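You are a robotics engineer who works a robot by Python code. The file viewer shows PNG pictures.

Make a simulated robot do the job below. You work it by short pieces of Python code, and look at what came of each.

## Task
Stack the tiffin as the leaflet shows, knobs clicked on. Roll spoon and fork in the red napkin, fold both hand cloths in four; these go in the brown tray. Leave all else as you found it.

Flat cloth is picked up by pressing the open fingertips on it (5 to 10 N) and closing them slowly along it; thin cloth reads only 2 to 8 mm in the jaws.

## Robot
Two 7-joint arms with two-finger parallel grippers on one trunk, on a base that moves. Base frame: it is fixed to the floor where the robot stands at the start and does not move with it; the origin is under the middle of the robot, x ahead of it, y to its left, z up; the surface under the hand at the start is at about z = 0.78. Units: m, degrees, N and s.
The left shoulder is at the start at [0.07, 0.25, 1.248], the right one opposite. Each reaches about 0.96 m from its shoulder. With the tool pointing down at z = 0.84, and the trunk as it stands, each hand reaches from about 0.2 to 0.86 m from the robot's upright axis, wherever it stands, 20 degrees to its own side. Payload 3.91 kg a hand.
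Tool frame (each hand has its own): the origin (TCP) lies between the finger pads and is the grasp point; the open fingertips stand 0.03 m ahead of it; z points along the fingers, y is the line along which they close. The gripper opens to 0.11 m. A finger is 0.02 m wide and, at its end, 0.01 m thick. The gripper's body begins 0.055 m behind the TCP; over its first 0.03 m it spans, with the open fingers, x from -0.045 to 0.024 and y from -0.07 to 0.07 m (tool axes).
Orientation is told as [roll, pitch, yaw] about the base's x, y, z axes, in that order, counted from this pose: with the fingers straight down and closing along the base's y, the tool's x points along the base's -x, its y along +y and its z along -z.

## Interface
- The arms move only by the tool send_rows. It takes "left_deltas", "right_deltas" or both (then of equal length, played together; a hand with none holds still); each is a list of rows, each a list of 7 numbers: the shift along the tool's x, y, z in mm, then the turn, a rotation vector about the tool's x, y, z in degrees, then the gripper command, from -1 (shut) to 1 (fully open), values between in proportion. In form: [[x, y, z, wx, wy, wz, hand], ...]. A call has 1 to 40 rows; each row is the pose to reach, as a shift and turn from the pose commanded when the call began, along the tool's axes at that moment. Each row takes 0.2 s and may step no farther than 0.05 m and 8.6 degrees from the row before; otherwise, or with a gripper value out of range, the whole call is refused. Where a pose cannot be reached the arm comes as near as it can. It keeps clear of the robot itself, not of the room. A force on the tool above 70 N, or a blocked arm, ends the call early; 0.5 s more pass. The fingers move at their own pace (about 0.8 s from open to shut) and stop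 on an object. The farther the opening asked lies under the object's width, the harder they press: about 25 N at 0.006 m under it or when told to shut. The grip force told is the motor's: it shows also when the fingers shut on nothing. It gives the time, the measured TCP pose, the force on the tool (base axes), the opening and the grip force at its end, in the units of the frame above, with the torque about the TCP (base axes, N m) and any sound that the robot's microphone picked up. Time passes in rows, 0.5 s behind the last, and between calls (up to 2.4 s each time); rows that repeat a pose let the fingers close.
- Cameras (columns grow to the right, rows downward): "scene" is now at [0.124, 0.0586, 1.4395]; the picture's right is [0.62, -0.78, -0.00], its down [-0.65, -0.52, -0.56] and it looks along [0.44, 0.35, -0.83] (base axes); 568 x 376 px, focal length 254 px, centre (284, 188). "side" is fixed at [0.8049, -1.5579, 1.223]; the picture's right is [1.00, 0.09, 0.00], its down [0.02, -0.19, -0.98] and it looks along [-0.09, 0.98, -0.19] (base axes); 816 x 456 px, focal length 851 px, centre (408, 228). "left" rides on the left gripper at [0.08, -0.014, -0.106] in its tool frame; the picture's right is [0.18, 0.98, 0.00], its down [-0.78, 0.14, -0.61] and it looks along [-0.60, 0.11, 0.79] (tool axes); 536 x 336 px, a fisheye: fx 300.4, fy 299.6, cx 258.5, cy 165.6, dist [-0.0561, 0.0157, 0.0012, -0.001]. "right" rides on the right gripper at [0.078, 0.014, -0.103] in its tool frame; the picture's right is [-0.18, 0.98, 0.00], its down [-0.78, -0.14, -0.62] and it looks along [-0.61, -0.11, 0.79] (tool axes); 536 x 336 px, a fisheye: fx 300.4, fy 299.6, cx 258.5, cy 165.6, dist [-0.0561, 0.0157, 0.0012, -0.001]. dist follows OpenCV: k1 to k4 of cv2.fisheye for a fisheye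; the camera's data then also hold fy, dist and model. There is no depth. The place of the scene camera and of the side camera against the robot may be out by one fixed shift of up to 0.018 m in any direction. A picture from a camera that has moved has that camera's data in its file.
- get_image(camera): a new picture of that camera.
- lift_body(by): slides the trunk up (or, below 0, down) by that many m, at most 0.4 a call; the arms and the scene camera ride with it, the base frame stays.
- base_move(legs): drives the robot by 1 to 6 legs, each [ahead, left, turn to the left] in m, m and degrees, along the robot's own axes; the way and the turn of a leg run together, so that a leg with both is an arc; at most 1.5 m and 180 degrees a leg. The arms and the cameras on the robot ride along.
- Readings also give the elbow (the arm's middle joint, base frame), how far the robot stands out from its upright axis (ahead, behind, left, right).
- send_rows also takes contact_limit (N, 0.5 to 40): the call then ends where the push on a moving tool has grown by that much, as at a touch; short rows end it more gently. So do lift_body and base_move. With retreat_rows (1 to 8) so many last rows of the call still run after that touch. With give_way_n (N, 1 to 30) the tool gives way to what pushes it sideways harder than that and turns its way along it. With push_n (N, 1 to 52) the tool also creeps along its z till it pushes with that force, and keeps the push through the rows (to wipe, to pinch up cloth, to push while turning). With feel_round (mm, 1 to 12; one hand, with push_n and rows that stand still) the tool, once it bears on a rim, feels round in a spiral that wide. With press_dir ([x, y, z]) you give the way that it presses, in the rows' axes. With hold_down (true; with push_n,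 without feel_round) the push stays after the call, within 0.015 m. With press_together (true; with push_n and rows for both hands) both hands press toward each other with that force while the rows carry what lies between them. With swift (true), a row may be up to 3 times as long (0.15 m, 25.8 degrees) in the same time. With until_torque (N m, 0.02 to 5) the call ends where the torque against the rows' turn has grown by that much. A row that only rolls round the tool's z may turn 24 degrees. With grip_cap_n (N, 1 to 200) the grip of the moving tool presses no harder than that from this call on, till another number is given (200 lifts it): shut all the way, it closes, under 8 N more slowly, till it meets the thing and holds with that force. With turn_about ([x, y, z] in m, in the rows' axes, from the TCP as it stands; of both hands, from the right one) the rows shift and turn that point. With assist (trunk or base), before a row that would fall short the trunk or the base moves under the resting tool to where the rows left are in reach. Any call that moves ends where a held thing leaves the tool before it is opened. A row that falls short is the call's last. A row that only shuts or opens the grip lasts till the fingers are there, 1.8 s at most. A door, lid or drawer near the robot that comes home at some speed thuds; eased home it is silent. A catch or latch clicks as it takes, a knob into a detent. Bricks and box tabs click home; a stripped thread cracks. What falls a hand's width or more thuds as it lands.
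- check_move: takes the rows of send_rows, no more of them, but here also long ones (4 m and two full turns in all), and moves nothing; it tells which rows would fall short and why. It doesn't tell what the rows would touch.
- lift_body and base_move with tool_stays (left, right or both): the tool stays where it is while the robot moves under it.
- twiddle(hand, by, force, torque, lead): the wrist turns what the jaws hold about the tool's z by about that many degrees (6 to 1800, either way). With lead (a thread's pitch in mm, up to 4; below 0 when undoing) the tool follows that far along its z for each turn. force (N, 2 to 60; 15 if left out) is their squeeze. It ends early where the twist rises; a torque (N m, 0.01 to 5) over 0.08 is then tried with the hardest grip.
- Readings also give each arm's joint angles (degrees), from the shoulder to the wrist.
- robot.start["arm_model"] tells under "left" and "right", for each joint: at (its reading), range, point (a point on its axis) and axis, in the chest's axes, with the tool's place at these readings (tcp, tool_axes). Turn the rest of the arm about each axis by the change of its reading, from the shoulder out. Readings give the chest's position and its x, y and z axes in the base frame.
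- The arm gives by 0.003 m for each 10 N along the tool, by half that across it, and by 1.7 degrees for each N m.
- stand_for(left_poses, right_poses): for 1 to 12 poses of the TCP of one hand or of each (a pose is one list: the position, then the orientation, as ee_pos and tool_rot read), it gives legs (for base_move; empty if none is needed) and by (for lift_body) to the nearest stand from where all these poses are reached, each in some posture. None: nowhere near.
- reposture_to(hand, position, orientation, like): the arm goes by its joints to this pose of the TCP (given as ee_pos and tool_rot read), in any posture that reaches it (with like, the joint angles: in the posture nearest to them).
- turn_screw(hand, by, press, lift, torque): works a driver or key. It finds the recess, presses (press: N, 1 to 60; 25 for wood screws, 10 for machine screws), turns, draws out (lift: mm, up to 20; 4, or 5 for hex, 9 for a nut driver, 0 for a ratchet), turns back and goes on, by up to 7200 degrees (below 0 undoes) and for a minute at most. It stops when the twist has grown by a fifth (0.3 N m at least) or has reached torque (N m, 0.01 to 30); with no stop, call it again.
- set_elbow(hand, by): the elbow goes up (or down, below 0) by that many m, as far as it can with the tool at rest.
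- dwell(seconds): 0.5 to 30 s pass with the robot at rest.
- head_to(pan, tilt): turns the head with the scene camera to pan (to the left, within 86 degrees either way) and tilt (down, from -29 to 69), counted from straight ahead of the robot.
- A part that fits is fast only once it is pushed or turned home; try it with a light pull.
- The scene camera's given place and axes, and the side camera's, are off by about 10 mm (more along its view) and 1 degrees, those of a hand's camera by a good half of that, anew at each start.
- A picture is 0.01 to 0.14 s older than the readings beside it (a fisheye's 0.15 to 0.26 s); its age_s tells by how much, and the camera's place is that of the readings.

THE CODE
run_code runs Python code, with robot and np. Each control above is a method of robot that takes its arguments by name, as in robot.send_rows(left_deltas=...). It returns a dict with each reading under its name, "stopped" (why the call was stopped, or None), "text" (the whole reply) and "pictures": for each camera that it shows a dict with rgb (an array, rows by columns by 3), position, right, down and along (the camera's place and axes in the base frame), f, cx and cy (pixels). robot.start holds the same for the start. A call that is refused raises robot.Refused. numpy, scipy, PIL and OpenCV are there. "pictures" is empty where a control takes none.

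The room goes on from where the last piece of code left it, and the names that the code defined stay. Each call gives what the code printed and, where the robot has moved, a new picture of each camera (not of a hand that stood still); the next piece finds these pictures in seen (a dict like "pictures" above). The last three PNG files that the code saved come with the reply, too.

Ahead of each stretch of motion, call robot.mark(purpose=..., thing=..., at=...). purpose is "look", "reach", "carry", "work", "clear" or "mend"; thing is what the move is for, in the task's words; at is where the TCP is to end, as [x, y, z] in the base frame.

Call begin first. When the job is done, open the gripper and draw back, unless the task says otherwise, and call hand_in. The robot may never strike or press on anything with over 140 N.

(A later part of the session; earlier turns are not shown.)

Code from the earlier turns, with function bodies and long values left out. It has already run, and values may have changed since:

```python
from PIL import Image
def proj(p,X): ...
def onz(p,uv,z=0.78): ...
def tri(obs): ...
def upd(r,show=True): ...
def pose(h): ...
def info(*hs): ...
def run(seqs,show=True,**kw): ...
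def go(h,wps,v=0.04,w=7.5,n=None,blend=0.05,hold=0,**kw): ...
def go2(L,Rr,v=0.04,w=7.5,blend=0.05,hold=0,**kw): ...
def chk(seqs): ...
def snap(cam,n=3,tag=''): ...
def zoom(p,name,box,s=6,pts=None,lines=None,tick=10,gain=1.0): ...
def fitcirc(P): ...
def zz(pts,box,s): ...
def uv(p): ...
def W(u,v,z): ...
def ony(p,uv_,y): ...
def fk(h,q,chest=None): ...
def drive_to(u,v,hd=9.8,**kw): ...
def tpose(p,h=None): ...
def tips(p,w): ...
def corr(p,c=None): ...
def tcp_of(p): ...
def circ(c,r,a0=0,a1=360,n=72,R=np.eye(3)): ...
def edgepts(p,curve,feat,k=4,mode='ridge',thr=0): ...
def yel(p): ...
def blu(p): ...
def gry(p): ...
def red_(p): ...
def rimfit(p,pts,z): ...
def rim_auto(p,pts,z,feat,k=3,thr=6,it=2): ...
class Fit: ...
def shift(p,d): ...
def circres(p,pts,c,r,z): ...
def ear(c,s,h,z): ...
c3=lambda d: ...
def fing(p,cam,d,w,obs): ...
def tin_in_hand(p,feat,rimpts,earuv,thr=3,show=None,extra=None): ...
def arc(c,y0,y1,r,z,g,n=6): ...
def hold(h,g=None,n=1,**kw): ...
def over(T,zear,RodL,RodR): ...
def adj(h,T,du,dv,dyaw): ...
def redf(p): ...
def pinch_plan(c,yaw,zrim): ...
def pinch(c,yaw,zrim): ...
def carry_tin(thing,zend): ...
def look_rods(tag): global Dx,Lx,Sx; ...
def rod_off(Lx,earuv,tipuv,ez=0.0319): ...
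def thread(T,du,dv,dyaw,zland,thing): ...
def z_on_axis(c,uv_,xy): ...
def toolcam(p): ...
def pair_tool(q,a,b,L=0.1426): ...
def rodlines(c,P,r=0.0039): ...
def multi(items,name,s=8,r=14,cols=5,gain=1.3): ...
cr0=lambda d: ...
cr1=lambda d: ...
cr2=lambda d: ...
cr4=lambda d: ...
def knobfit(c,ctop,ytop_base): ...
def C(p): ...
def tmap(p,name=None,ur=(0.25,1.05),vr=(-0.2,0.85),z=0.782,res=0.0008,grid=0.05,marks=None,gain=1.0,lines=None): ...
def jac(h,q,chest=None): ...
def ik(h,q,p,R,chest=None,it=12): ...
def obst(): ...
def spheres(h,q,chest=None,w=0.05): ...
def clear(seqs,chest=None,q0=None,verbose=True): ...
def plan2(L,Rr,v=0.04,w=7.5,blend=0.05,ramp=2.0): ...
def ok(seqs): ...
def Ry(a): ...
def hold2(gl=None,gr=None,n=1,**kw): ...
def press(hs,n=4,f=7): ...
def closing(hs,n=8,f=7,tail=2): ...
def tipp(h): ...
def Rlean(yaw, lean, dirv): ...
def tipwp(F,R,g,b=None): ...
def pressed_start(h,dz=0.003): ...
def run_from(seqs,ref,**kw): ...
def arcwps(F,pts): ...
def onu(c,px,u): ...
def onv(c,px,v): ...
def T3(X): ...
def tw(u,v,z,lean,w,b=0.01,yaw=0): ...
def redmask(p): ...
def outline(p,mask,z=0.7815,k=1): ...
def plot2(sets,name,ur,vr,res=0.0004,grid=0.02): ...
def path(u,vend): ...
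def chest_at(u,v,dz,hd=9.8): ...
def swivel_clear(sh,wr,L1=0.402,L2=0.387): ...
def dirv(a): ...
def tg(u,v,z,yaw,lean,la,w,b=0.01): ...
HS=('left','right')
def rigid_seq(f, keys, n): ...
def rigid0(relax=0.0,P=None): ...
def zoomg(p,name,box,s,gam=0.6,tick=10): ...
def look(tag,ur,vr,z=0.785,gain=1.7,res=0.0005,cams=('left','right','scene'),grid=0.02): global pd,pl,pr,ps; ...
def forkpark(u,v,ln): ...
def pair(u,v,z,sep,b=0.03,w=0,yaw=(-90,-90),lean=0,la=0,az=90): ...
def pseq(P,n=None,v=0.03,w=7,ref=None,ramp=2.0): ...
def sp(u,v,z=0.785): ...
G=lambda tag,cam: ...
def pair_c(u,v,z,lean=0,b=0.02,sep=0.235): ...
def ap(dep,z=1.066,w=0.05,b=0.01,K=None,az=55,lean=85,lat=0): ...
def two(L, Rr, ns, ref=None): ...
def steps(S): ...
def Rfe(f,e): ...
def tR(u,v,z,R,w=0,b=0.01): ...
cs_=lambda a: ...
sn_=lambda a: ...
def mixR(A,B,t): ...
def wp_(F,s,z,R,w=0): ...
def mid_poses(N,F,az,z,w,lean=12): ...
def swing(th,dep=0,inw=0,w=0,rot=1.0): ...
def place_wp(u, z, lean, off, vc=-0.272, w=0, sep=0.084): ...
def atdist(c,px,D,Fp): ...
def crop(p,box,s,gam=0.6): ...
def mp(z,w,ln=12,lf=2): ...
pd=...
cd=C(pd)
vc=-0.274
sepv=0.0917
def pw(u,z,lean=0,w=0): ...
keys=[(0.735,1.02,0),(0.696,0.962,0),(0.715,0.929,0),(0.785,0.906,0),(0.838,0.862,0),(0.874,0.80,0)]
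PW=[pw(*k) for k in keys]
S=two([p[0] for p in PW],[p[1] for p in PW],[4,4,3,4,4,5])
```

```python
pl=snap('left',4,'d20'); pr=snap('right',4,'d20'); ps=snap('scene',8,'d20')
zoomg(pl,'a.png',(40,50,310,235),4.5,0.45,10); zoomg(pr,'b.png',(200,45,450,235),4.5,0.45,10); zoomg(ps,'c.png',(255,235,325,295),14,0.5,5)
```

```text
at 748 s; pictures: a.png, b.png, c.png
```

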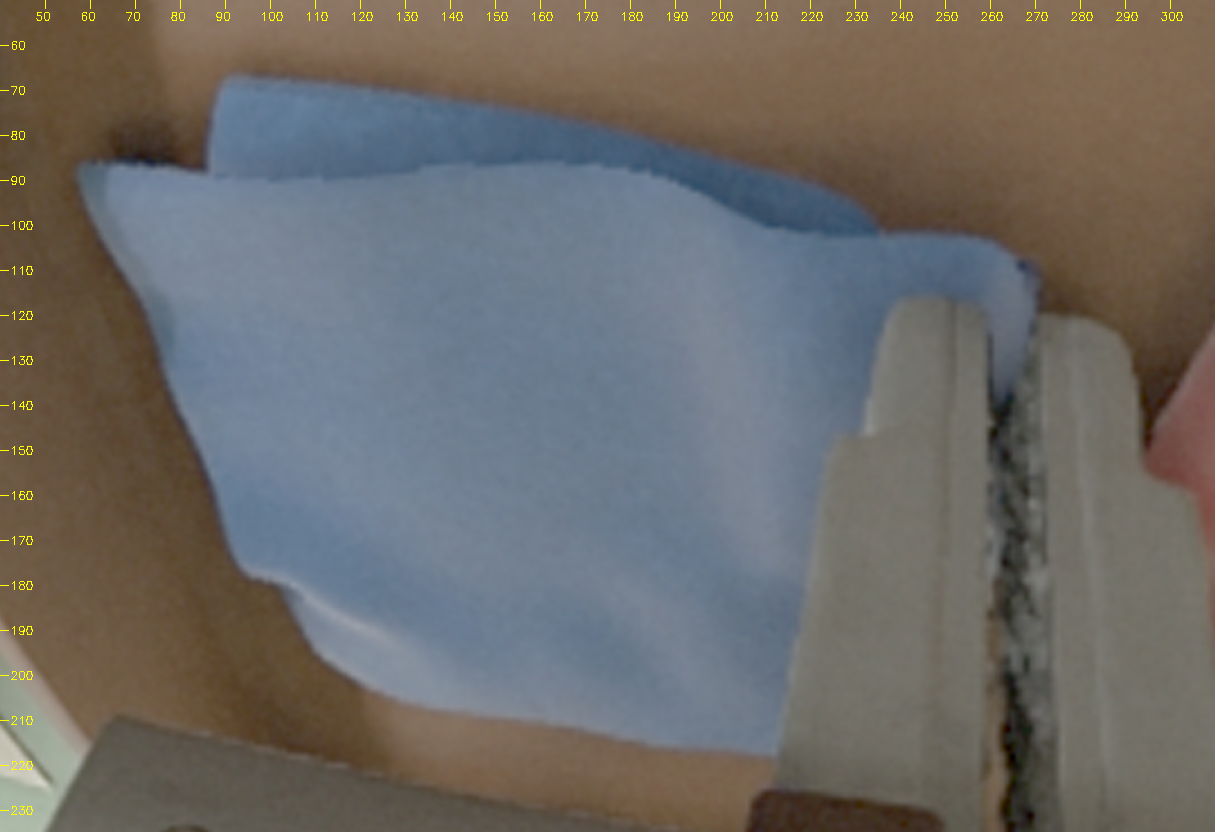

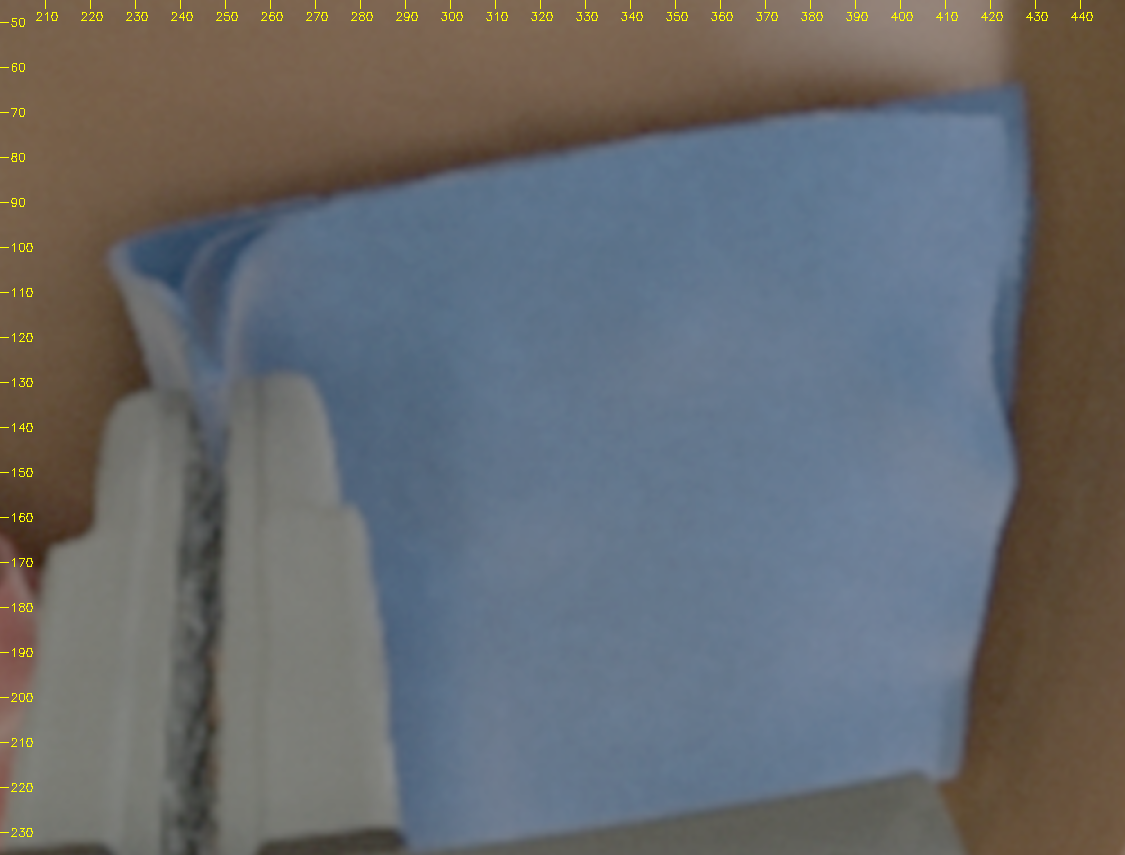

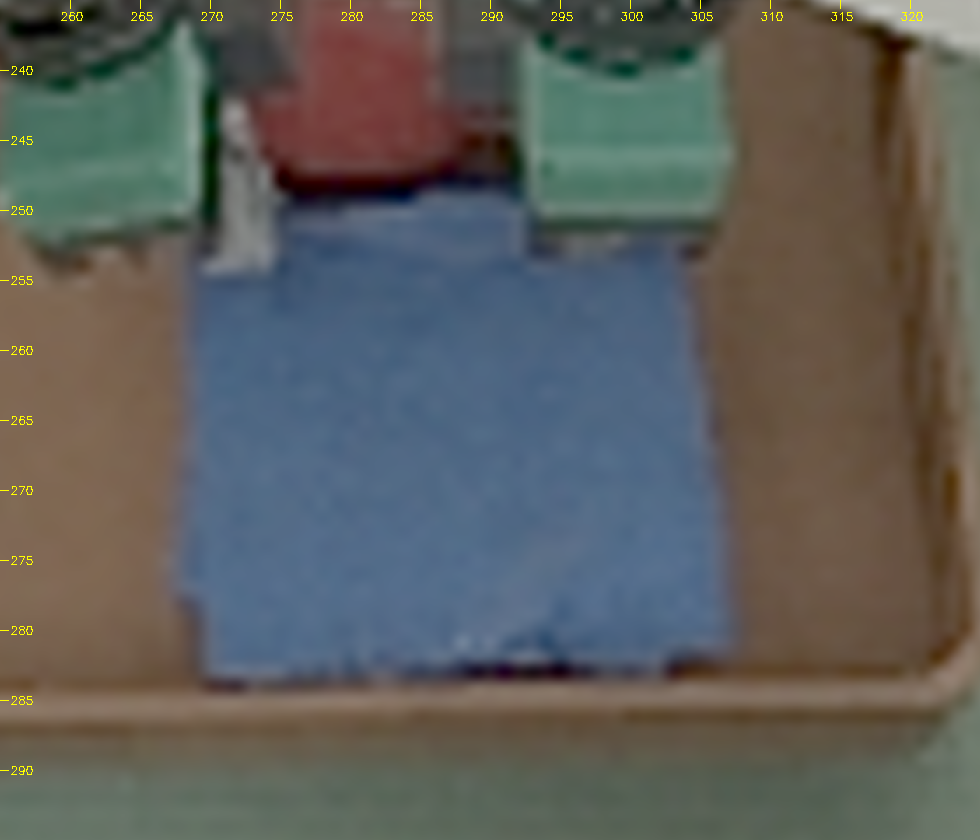

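```python
zoomg(G('d10','left'),'a.png',(35,45,190,165),7.5,0.6,10)
zoomg(G('d18','right'),'b.png',(70,135,205,240),8.5,0.6,10)
zoomg(G('d4','right'),'c.png',(405,95,520,190),9.5,0.7,10)
```

```text
at 748 s; pictures: a.png, b.png, c.png
```

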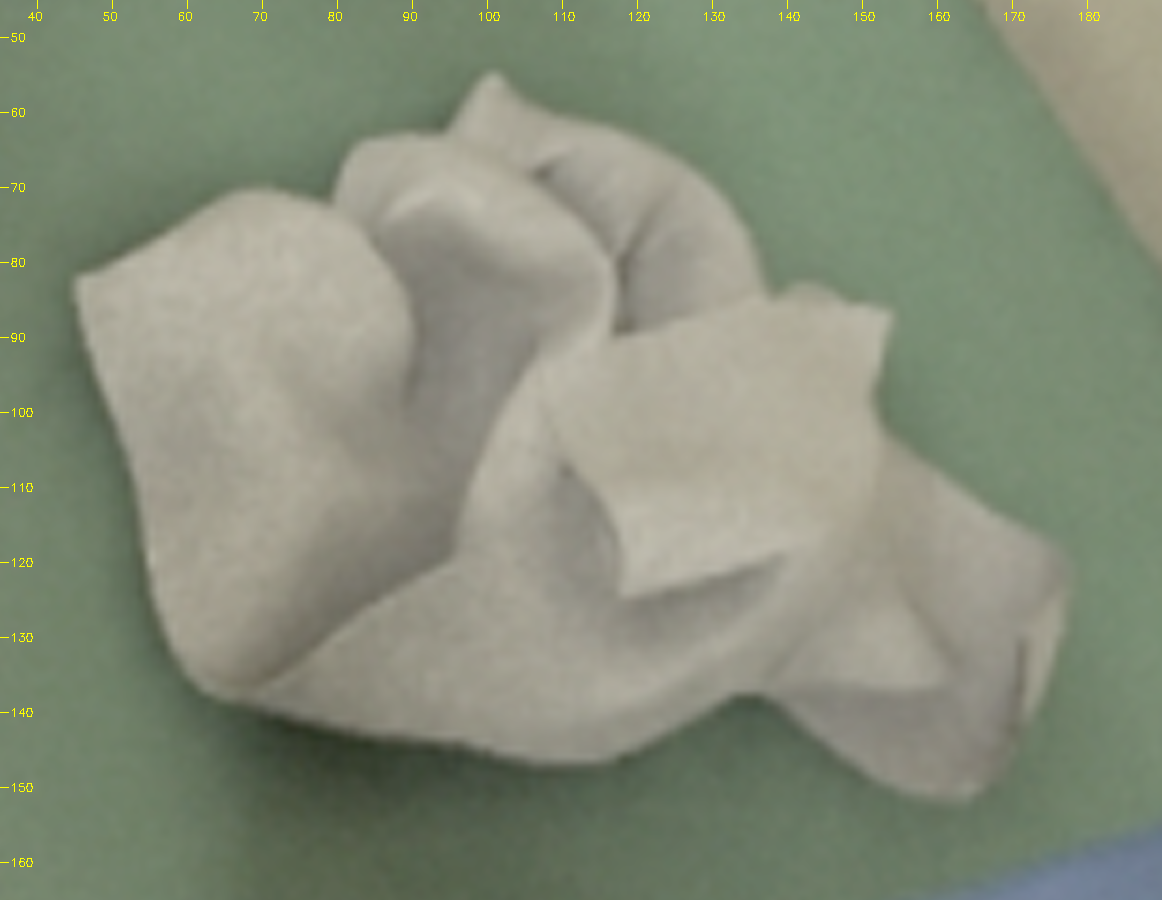

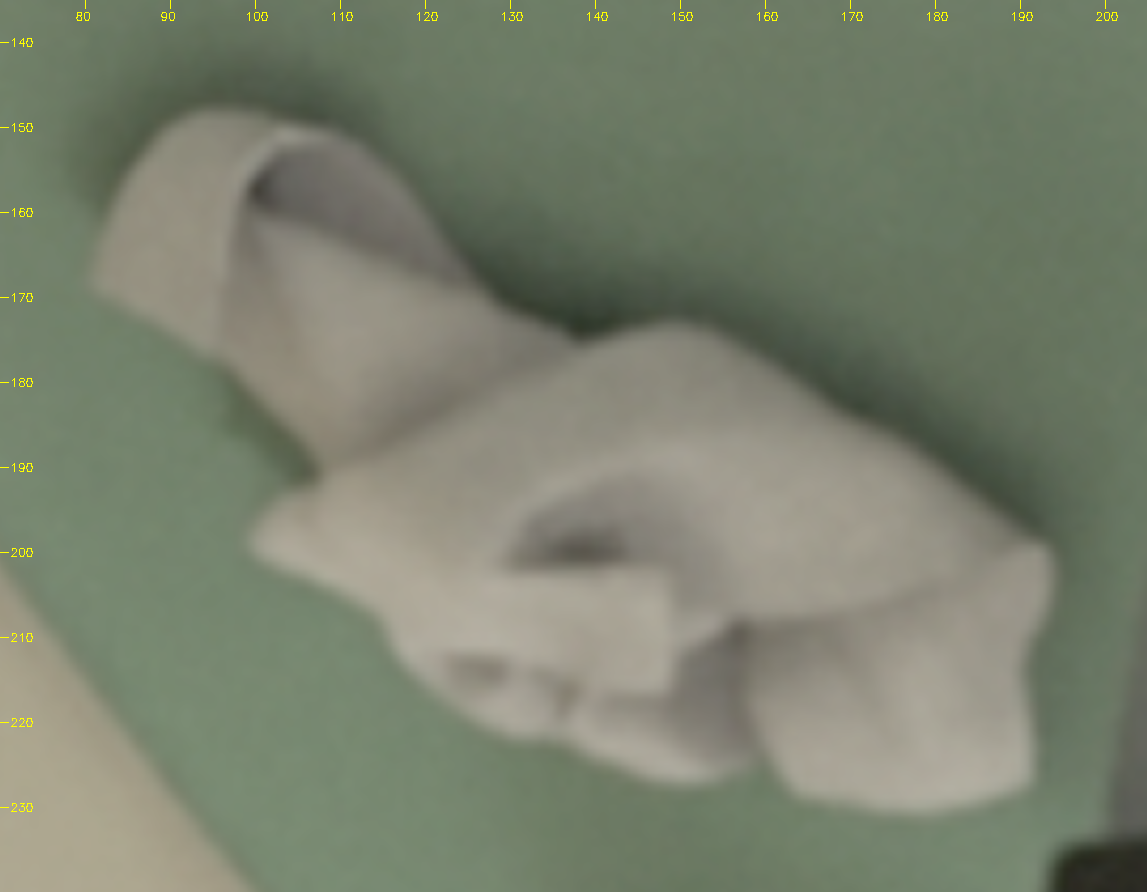

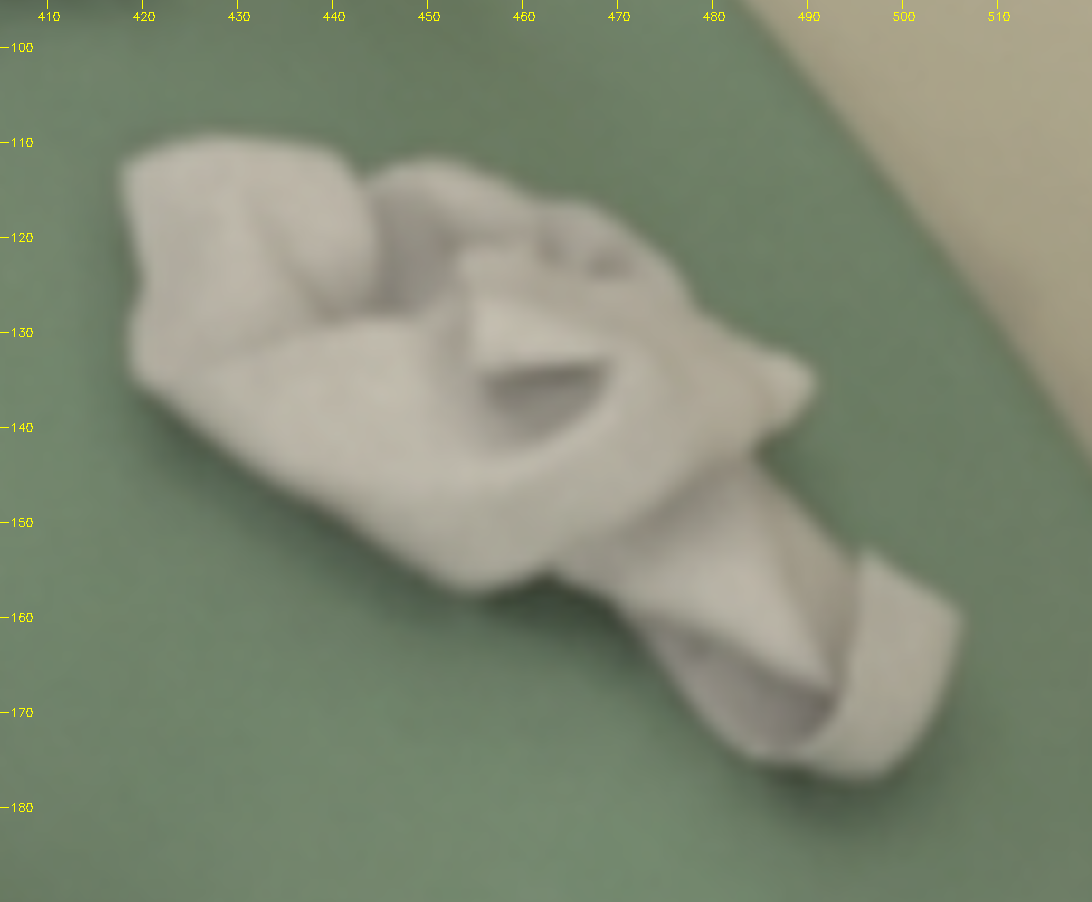

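```python
A=C(G('d10','left')); B=C(G('d18','right')); Cc=C(G('d4','right'))
cand={'top':[(118,124.5),(148.5,202),(455.5,134.5)],'top edge1':[(141,118),(129,202),(469.5,133)],'top edge2':[(110.5,106.5),(149,216),(453.5,121.5)],'nearleft':[(45,82),(191.5,227),(418,112.5)],'far':[(154,86.5),(99,199.5),(491,135)],'near':[(62,137),(193.5,199.5),(419,135)],'tail':[(171,141),(95.5,177),(496,153)]}
for k,v in cand.items():
    X,e=tri([(A,v[0]),(B,v[1]),(Cc,v[2])]); X2,e2=tri([(A,v[0]),(B,v[1])]); print(k,T3(X),e,'|',T3(X2))
ims=[tmap(G(t,c),None,ur=(0.71,0.95),vr=(0.28,0.54),z=0.81,res=0.0005,grid=0.02,gain=1.4) for t,c in(('d10','left'),('d18','right'),('d6','scene'))]
Image.fromarray(np.hstack(ims)).save('a.png')
zoomg(G('d20','side'),'b.png',(425,220,515,265),13,0.8,5)
```

```text
top [0.7912 0.4023 0.8238] [array([ 0.3, -0.1]), array([-0.5, -1.2]), array([-0.6, -0.9])] | [0.7898 0.4029 0.8257]
top edge1 [0.8153 0.3881 0.8366] [array([-0.6,  0.5]), array([-0.4, -0.2]), array([ 0. , -0.4])] | [0.815  0.3883 0.8373]
top edge2 [0.7974 0.4267 0.8313] [array([ 2. , -1.4]), array([ 0.7, -0.6]), array([-0.8,  0.2])] | [0.7966 0.427  0.831 ]
nearleft [0.7628 0.51   0.79  ] [array([-0.5,  0.5]), array([-0.6, -0.3]), array([-0.2, -0.5])] | [0.7622 0.51   0.7912]
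far [0.8936 0.3993 0.8107] [array([ 0.3, -0.1]), array([-0.5, -0.9]), array([-0.6, -0.7])] | [0.8918 0.3999 0.8122]
near [0.7345 0.4417 0.7908] [array([-0.3,  0.2]), array([0.1, 0.1]), array([0.3, 0. ])] | [0.7349 0.4416 0.7908]
tail [0.8415 0.3303 0.8372] [array([ 4.4, -2.7]), array([ 1.5, -1.8]), array([-2.1,  0.4])] | [0.8393 0.3312 0.8367]
at 748 s; pictures: a.png, b.png
```

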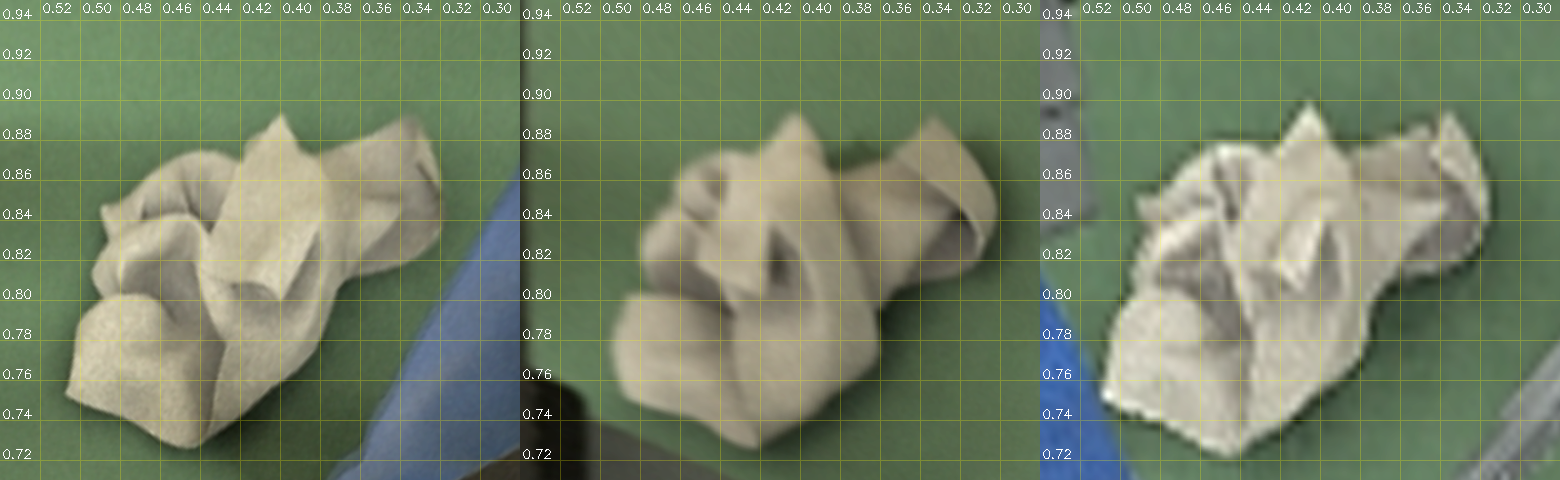

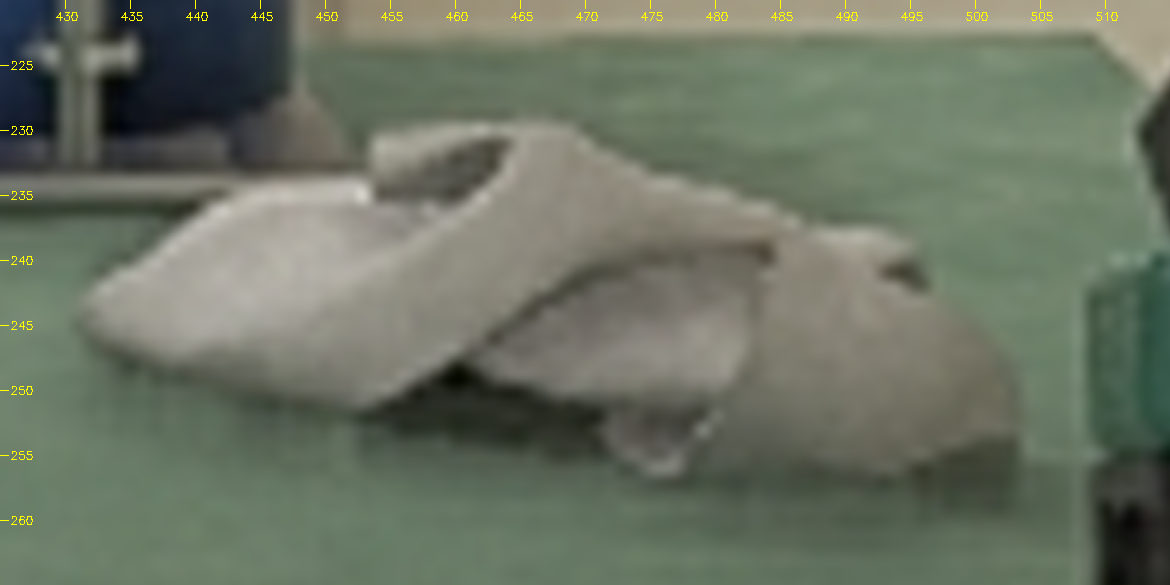

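```python
PW=[pw(0.873,0.799,0,0.016),pw(0.874,0.806,0,0.02),pw(0.878,0.845,0,0.03)]
L=[p[0] for p in PW]+[tg(0.85,-0.19,0.97,-70,12,130,0.04),tg(0.83,-0.16,1.07,-20,12,170,0.04)]
Rr=[p[1] for p in PW]+[tg(0.82,-0.39,0.99,-195,12,-90,0.05),tg(0.75,-0.43,1.125,-110,35,-90,0.05)]
S=two(L,Rr,[3,2,3,11,13]); steps(S)
robot.mark(purpose='clear',thing='blue hand cloth',at=Rr[-1][0].tolist())
print(ok(S))
```

```text
left n 32 max step 0.016 5.1
right n 32 max step 0.019 9.7
[0.092, 0.092, 0.092, 0.092, 0.092, 0.092, 0.092, 0.092, 0.092, 0.097, 0.105, 0.115, 0.128, 0.142, 0.156, 0.171, 0.184, 0.196, 0.205, 0.213, 0.221, 0.229, 0.236, 0.244, 0.251, 0.258, 0.264, 0.27, 0.276, 0.282, 0.286, 0.287]
clear {('left', 'leaflet'): (0.09, 1, 8), ('left', 'tray'): (0.081, 0, 22), ('left', 'table'): (0.092, 3), ('right', 'tray'): (0.073, 5, 29), ('right', 'table'): (0.092, 1), 'arms': (0.018, 2, (19, 19))} ik err 0.0002 {'left': array([ 41.,  27., -55., 104.,  41., -97.,  36.]), 'right': array([ 68.,  58., -88., 114., -85.,  51., -23.])}
every row is in reach
True
at 748 s; pictures: scene, side
```

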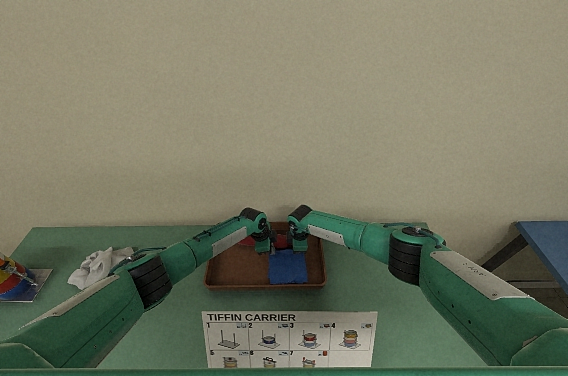

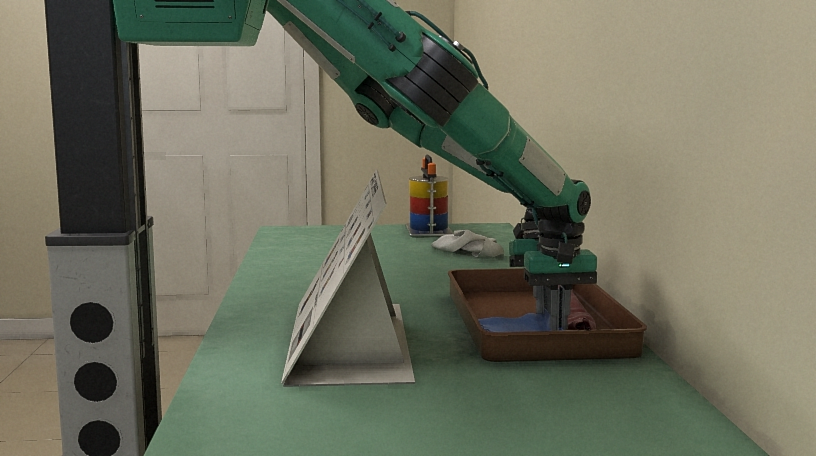

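```python
S=two(L,Rr,[3,2,3,13,13]); steps(S)
run(S)
look('d21',(0.70,1.0),(-0.40,0.02),z=0.795,res=0.0006,cams=('scene','left','right'))
zoomg(pd,'a.png',(420,200,680,380),4,0.7,10); zoomg(ps,'b.png',(195,215,335,300),8,0.5,10)
```

```text
left n 34 max step 0.016 5.1
right n 34 max step 0.016 8.3
[0.092, 0.092, 0.092, 0.092, 0.092, 0.092, 0.092, 0.092, 0.092, 0.095, 0.101, 0.109, 0.118, 0.129, 0.14, 0.152, 0.164, 0.176, 0.187, 0.197, 0.205, 0.213, 0.22, 0.227, 0.235, 0.242, 0.249, 0.255, 0.262, 0.268, 0.275, 0.281, 0.285, 0.287]
t 756.1 stopped: None
   > left joints allow a turn about the tool's z of: [230.0, -180.0]
   > right joints allow a turn about the tool's z of: [190.0, -150.0]
left p [0.8387, -0.018, 1.1003] rot [2.3, -11.9, -10.5] F [0.7, -0.2, 1.0] T [0.03, 0.11, -0.01] w 0.0396 gf 0.2 
    q [42.1, 27.3, -55.8, 104.3, 41.0, -96.6, 37.1] elbow [0.5461, 0.2442, 1.2061]
right p [0.8167, -0.3127, 1.1501] rot [-13.9, 32.4, -104.3] F [0.5, 0.1, 0.2] T [0.01, 0.05, 0.03] w 0.05 gf 0.1 
    q [66.3, 58.0, -86.2, 114.0, -84.8, 52.5, -22.9] elbow [0.671, -0.746, 1.377]
at 756 s; pictures: scene, right, left, side, c.png, a.png, b.png
```

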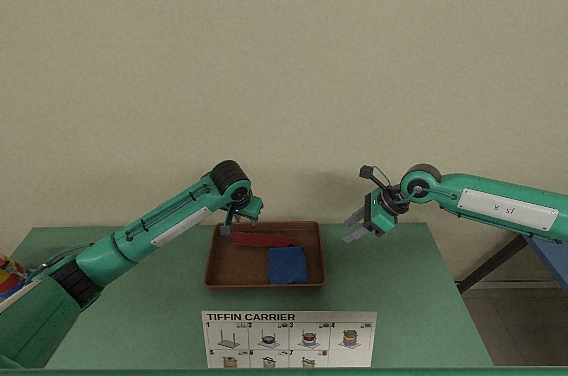

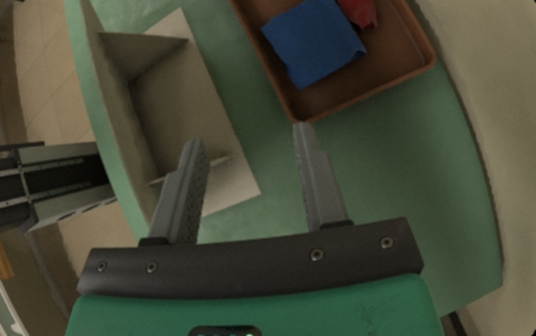

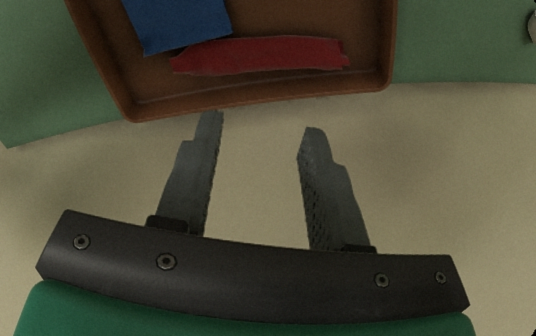

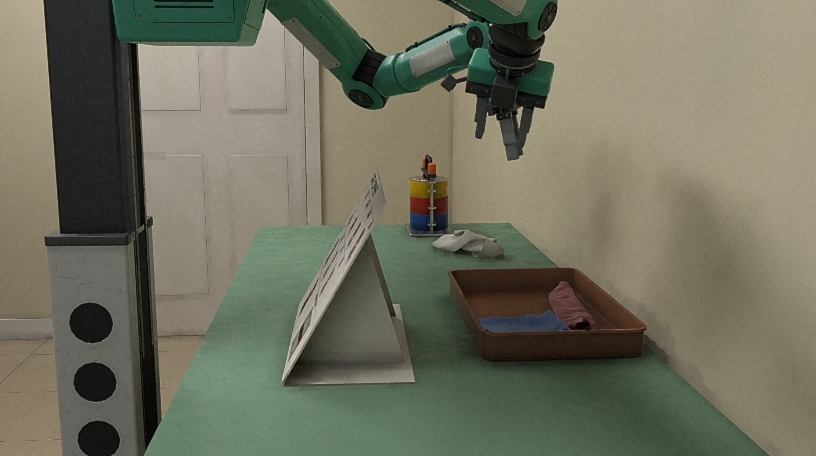

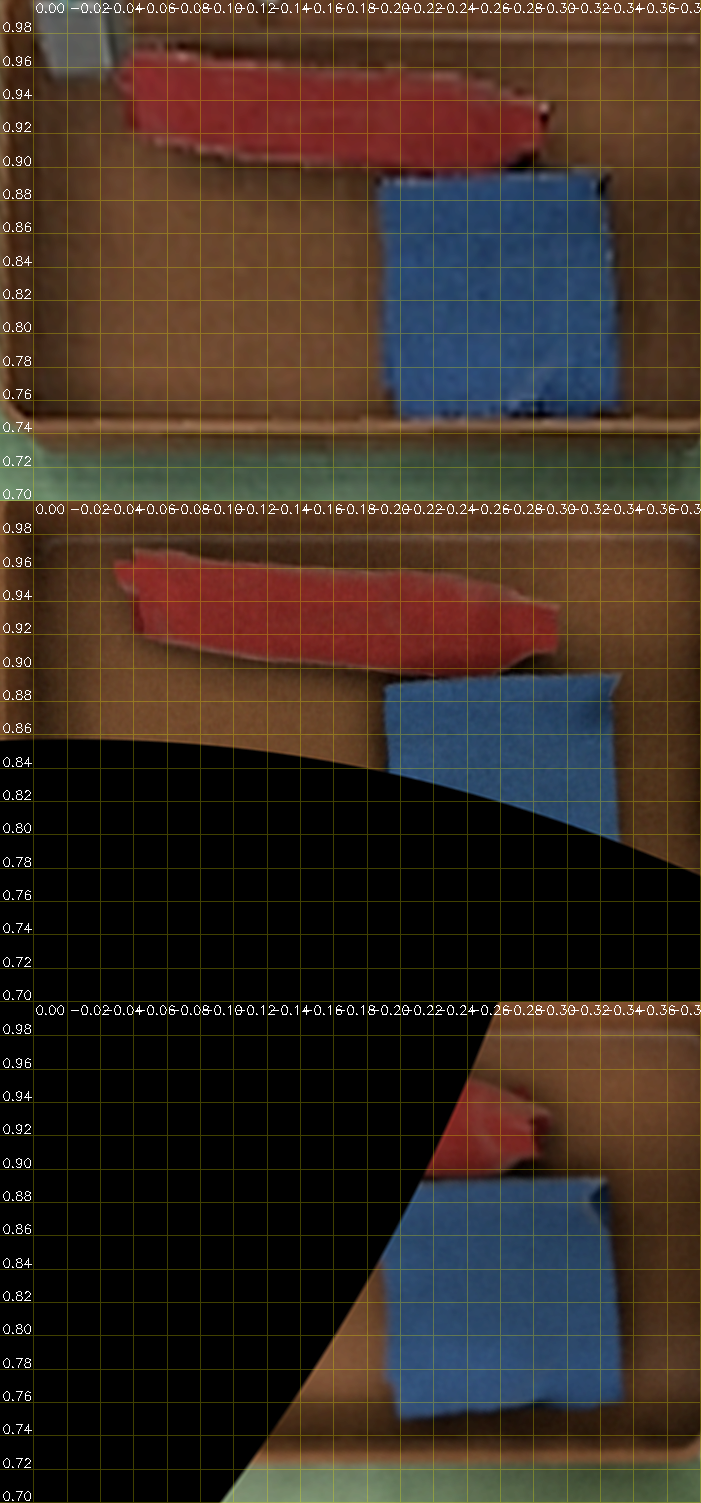

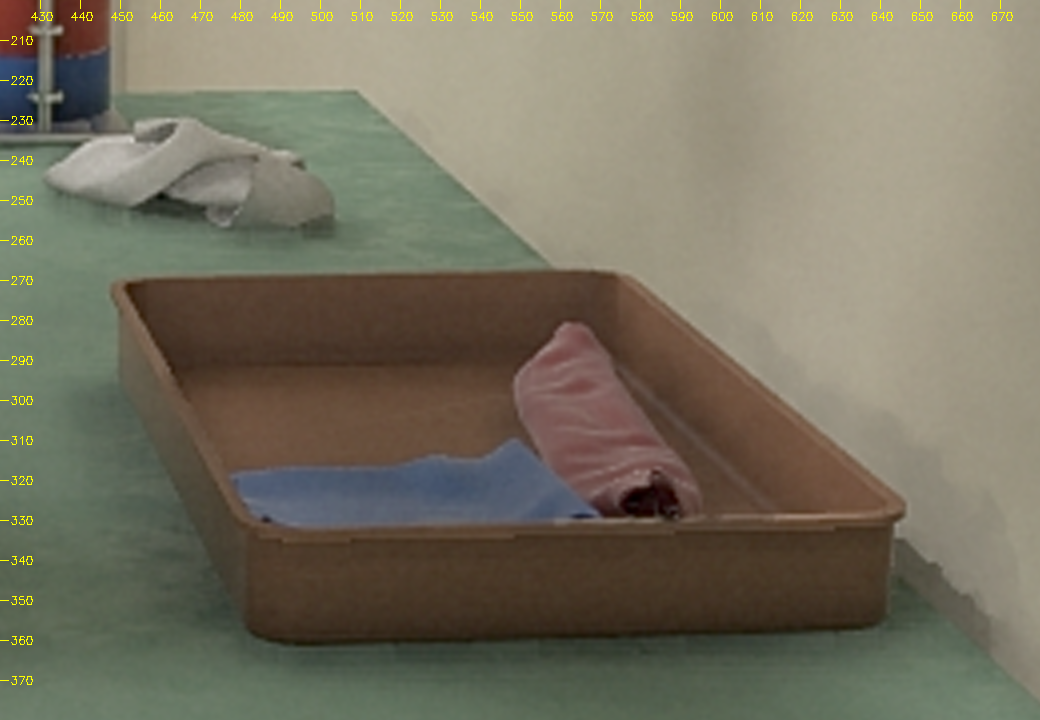

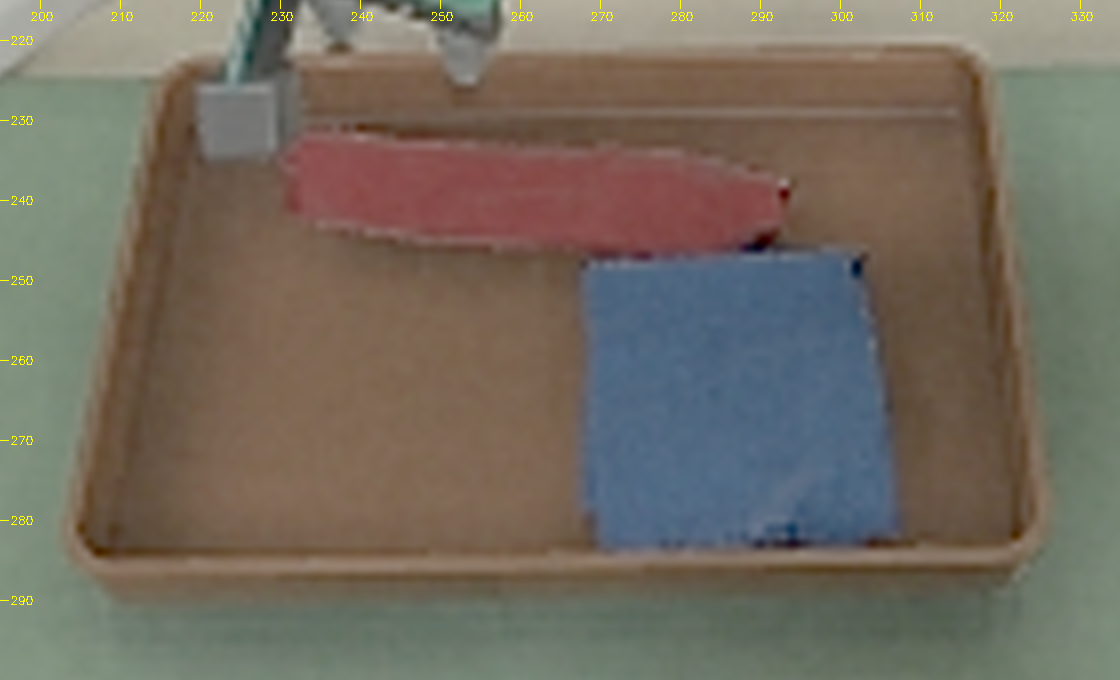

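```python
robot.mark(purpose='reach',thing='white hand cloth',at=W(0.71,0.44,1.0).tolist())
drive_to(0.14,0.33)
upd(robot.lift_body(by=-0.10)); info(); print({h:T3(tipp(h)) for h in HS})
look('w0',(0.70,0.94),(0.28,0.54),z=0.81,res=0.0005,gain=1.4,cams=('scene','left','right'))
zoomg(pl,'a.png',(100,0,420,220),4,0.7,10)
```

```text
t 759.7 stopped: None
robot uv [0.1391 0.3348 0.    ] 9.7 stands out [0.61, 0.29, 0.5, 0.66]
t 761.5 stopped: None
left p [0.6216, 0.5578, 1.0005] rot [2.3, -12.0, -10.4] F [0.5, -0.2, 1.3] T [0.03, 0.09, 0.01] w 0.0396 gf 0.1 
    q [42.2, 27.4, -55.8, 104.3, 41.1, -96.6, 37.0] elbow [0.329, 0.8199, 1.106]
right p [0.5997, 0.2619, 1.0507] rot [-13.9, 32.4, -104.3] F [0.4, 0.0, 0.2] T [0.02, 0.04, 0.02] w 0.05 gf 0.0 
    q [66.4, 58.1, -86.3, 114.1, -84.7, 52.4, -22.9] elbow [0.454, -0.172, 1.277]
{'left': array([0.7137, 0.4428, 0.9712]), 'right': array([0.6353, 0.1732, 1.0261])}
at 761 s; pictures: scene, right, left, side, c.png, a.png
```

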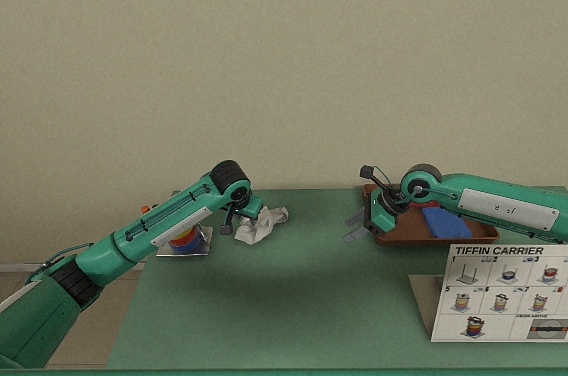

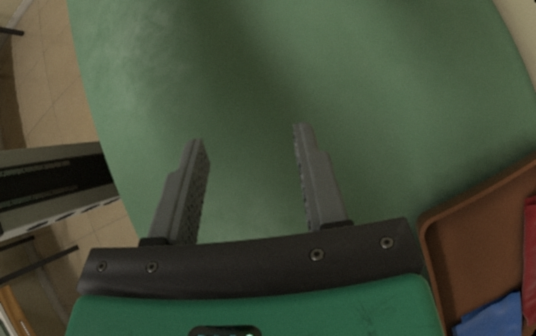

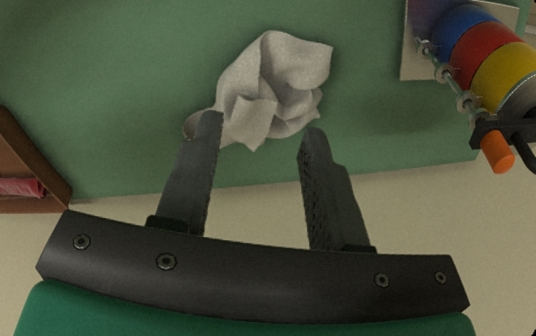

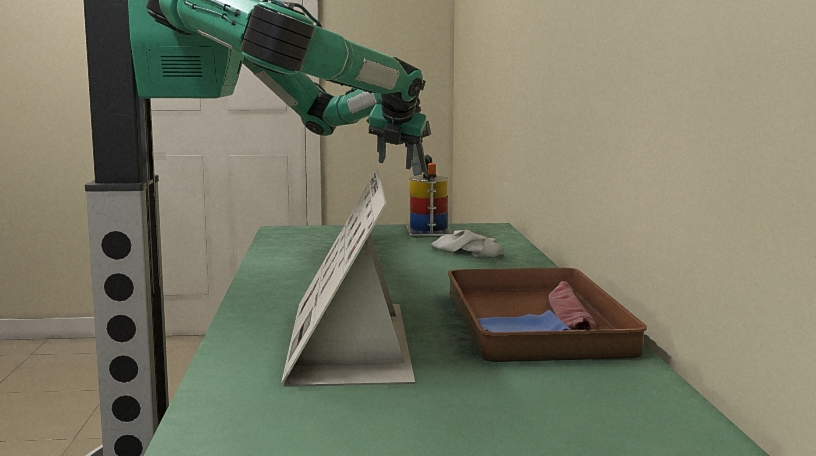

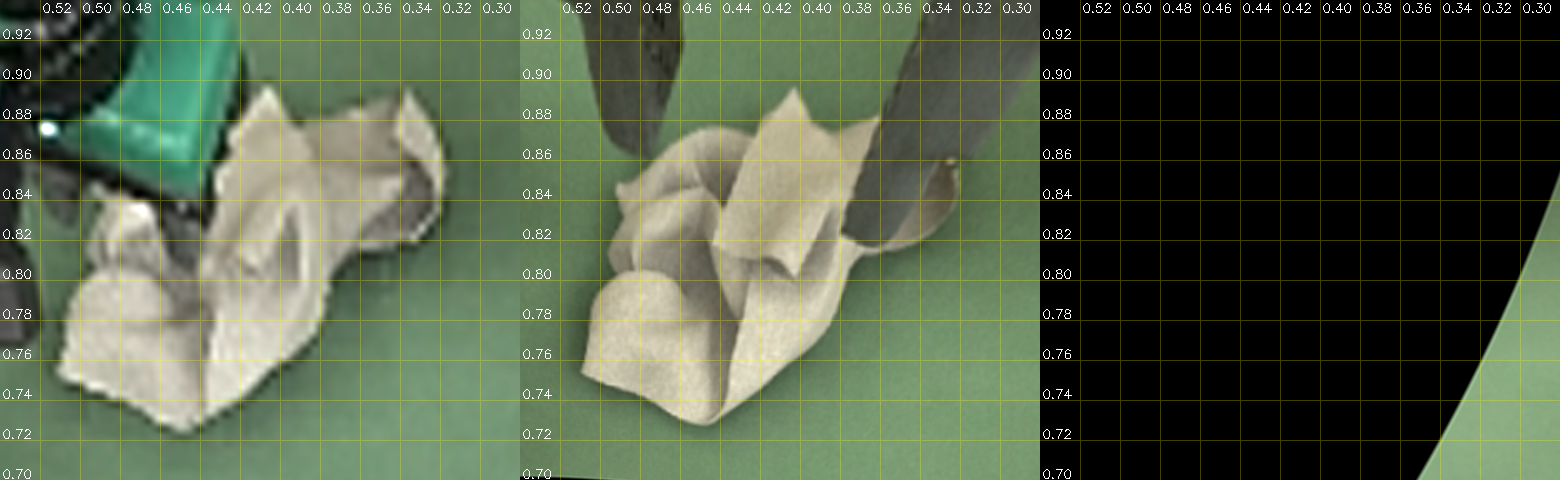

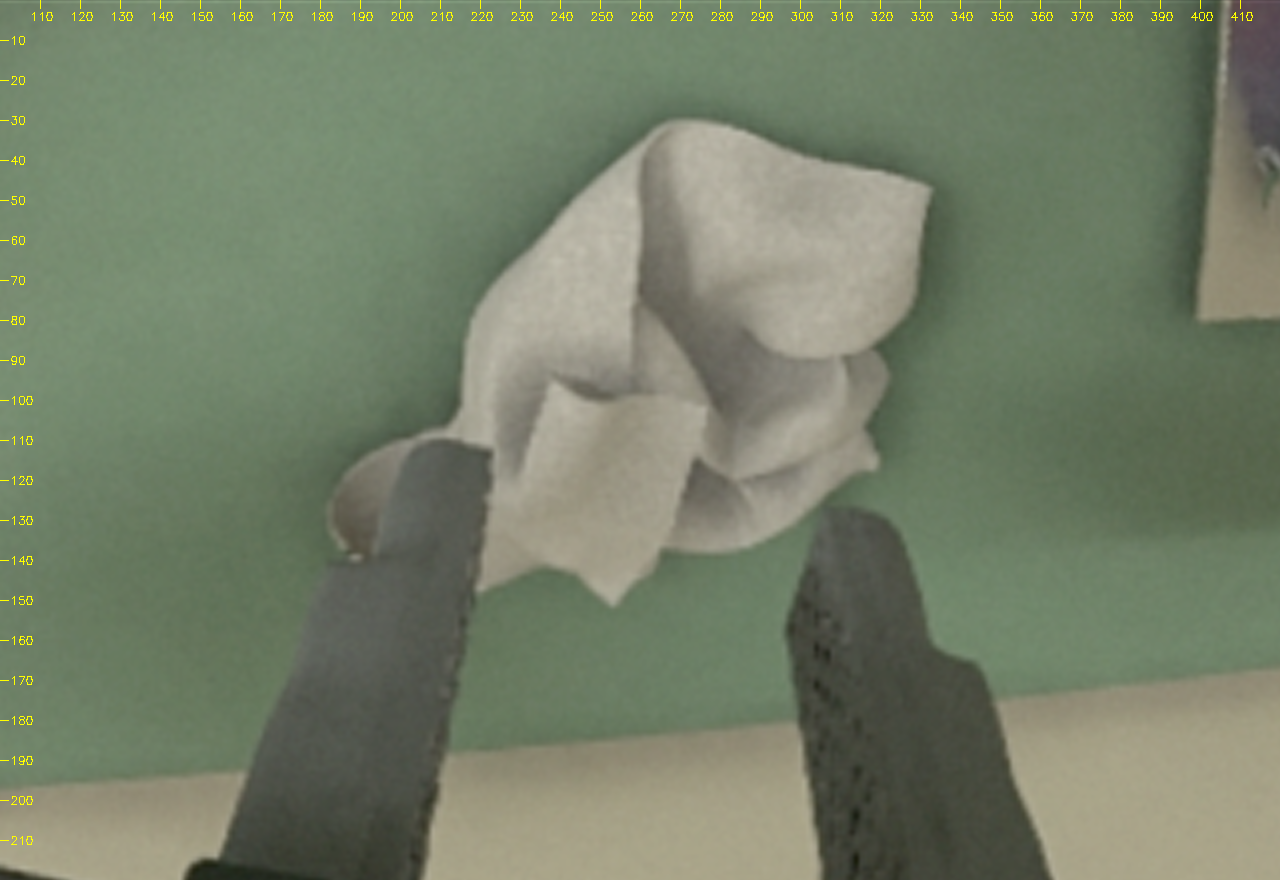

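```python
pl=snap('left',6,'w0')
zoomg(pl,'a.png',(205,60,325,160),10,0.9,5)
A=C(G('d10','left')); Wl=C(pl); B=C(G('d18','right')); Cc=C(G('d4','right'))
for k,(a,b) in {'corner':((107,95),(277,102)),'top':((118,124.5),(238,95)),'far':((154,86.5),(253,151.5)),'nearleft':((45,82),(333,47))}.items():
    X,e=tri([(A,a),(Wl,b)]); print(k,T3(X),e,np.round(proj(B,X)),np.round(proj(Cc,X)),np.round(proj(C(pd),X)))
for z in (0.82,0.825,0.83,0.835,0.84):
    X=onz(Wl,(277,102),z); print(z,T3(X),np.round(proj(A,X),1),np.round(proj(B,X),1),np.round(proj(Cc,X),1))
```

```text
corner [0.7366 0.4497 0.9178] [array([-1.6,  0.3]), array([-0.8,  1.9])] [182. 270.] [431.  79.] [429. 195.]
top [0.7234 0.4247 0.9222] [array([-2.2, -0.3]), array([-1.9,  2.3])] [184. 263.] [431.  85.] [425. 194.]
far [0.8384 0.4129 0.866 ] [array([-1.5, -0.4]), array([-1.3,  1.3])] [118. 228.] [476. 111.] [471. 217.]
nearleft [0.7332 0.5029 0.8485] [array([0.2, 0. ]), array([ 0.3, -0.2])] [201. 250.] [411.  93.] [426. 218.]
0.82 [0.8108 0.4449 0.82  ] [106.2  91.1] [148.7 218. ] [452.4 119.3]
0.825 [0.807  0.4452 0.825 ] [106.1  91.2] [150.1 220.3] [451.5 117.4]
0.83 [0.8031 0.4455 0.83  ] [106.   91.4] [151.6 222.6] [450.5 115.6]
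0.835 [0.7992 0.4458 0.835 ] [105.9  91.6] [153. 225.] [449.5 113.7]
0.84 [0.7953 0.446  0.84  ] [105.8  91.7] [154.5 227.4] [448.5 111.8]
at 761 s; pictures: a.png
```

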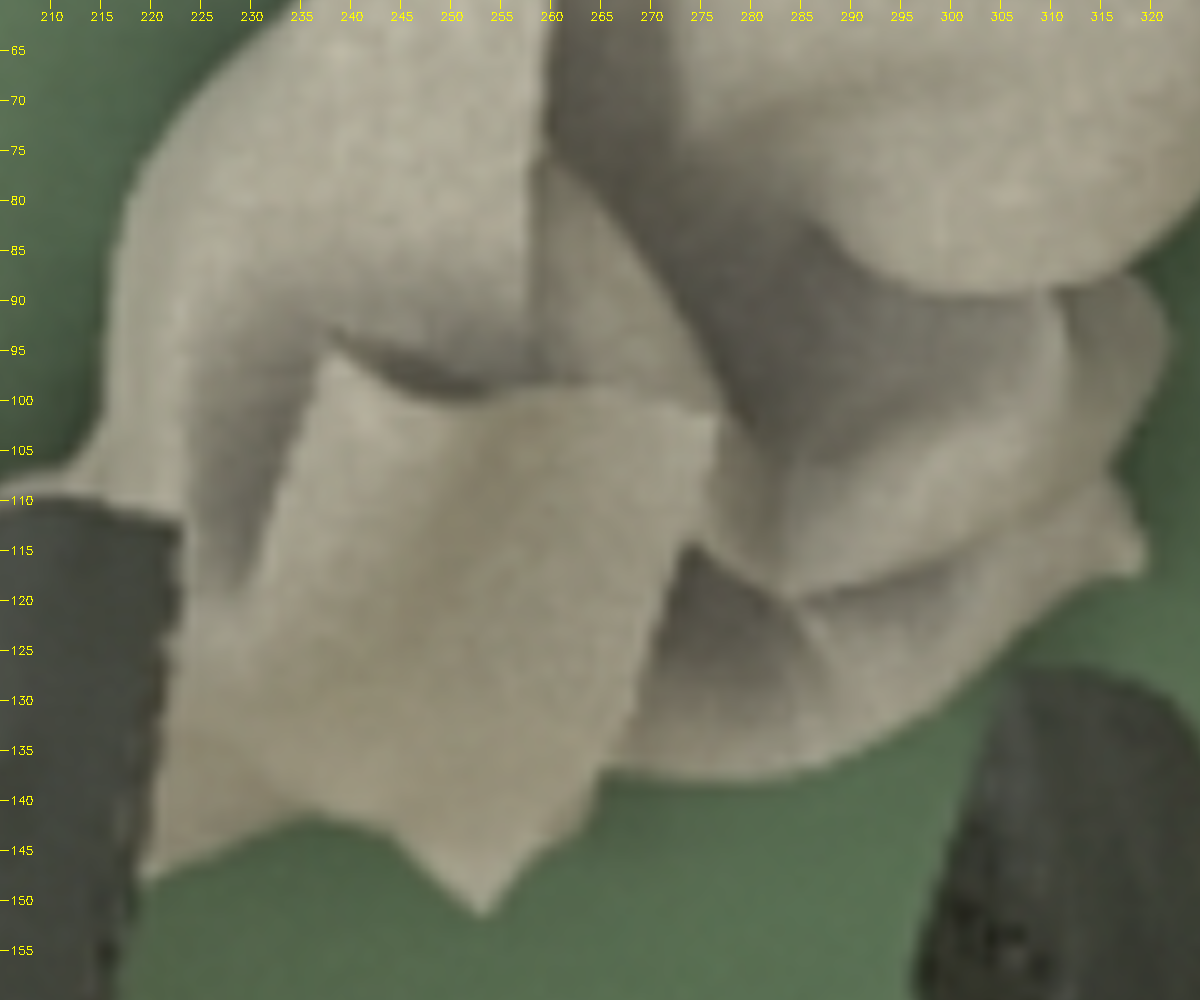

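```python
print(T3(onz(Wl,(238,95),0.825)))
L=[tg(0.78,0.44,0.93,-48,6,180,0.036),tg(0.813,0.431,0.865,-68,0,180,0.034)]
S=two(L,None,[6,5]); steps(S)
robot.mark(purpose='reach',thing='white hand cloth corner',at=L[-1][0].tolist())
if ok(S):
    run(S)
    pl=snap('left',5,'w1'); zoomg(pl,'a.png',(170,0,390,190),5.5,0.8,10)
```

```text
[0.7911 0.406  0.825 ]
left n 11 max step 0.019 6.1
clear {('left', 'tiffin'): (0.085, 10, 17)} ik err 0.0001 {'left': array([ 53.,  15., -67.,  62.,  54., -83., -26.])}
every row is in reach
t 764.6 stopped: None
   > left joints allow a turn about the tool's z of: [150.0, -230.0]
left p [0.728, 0.5642, 0.8943] rot [0.0, 0.3, -57.9] F [0.5, -0.1, 1.0] T [0.01, 0.05, 0.0] w 0.0336 gf 0.0 
    q [52.9, 14.9, -66.2, 62.9, 52.5, -84.0, -25.2] elbow [0.407, 0.7479, 1.138]
at 765 s; pictures: scene, left, side, a.png
```

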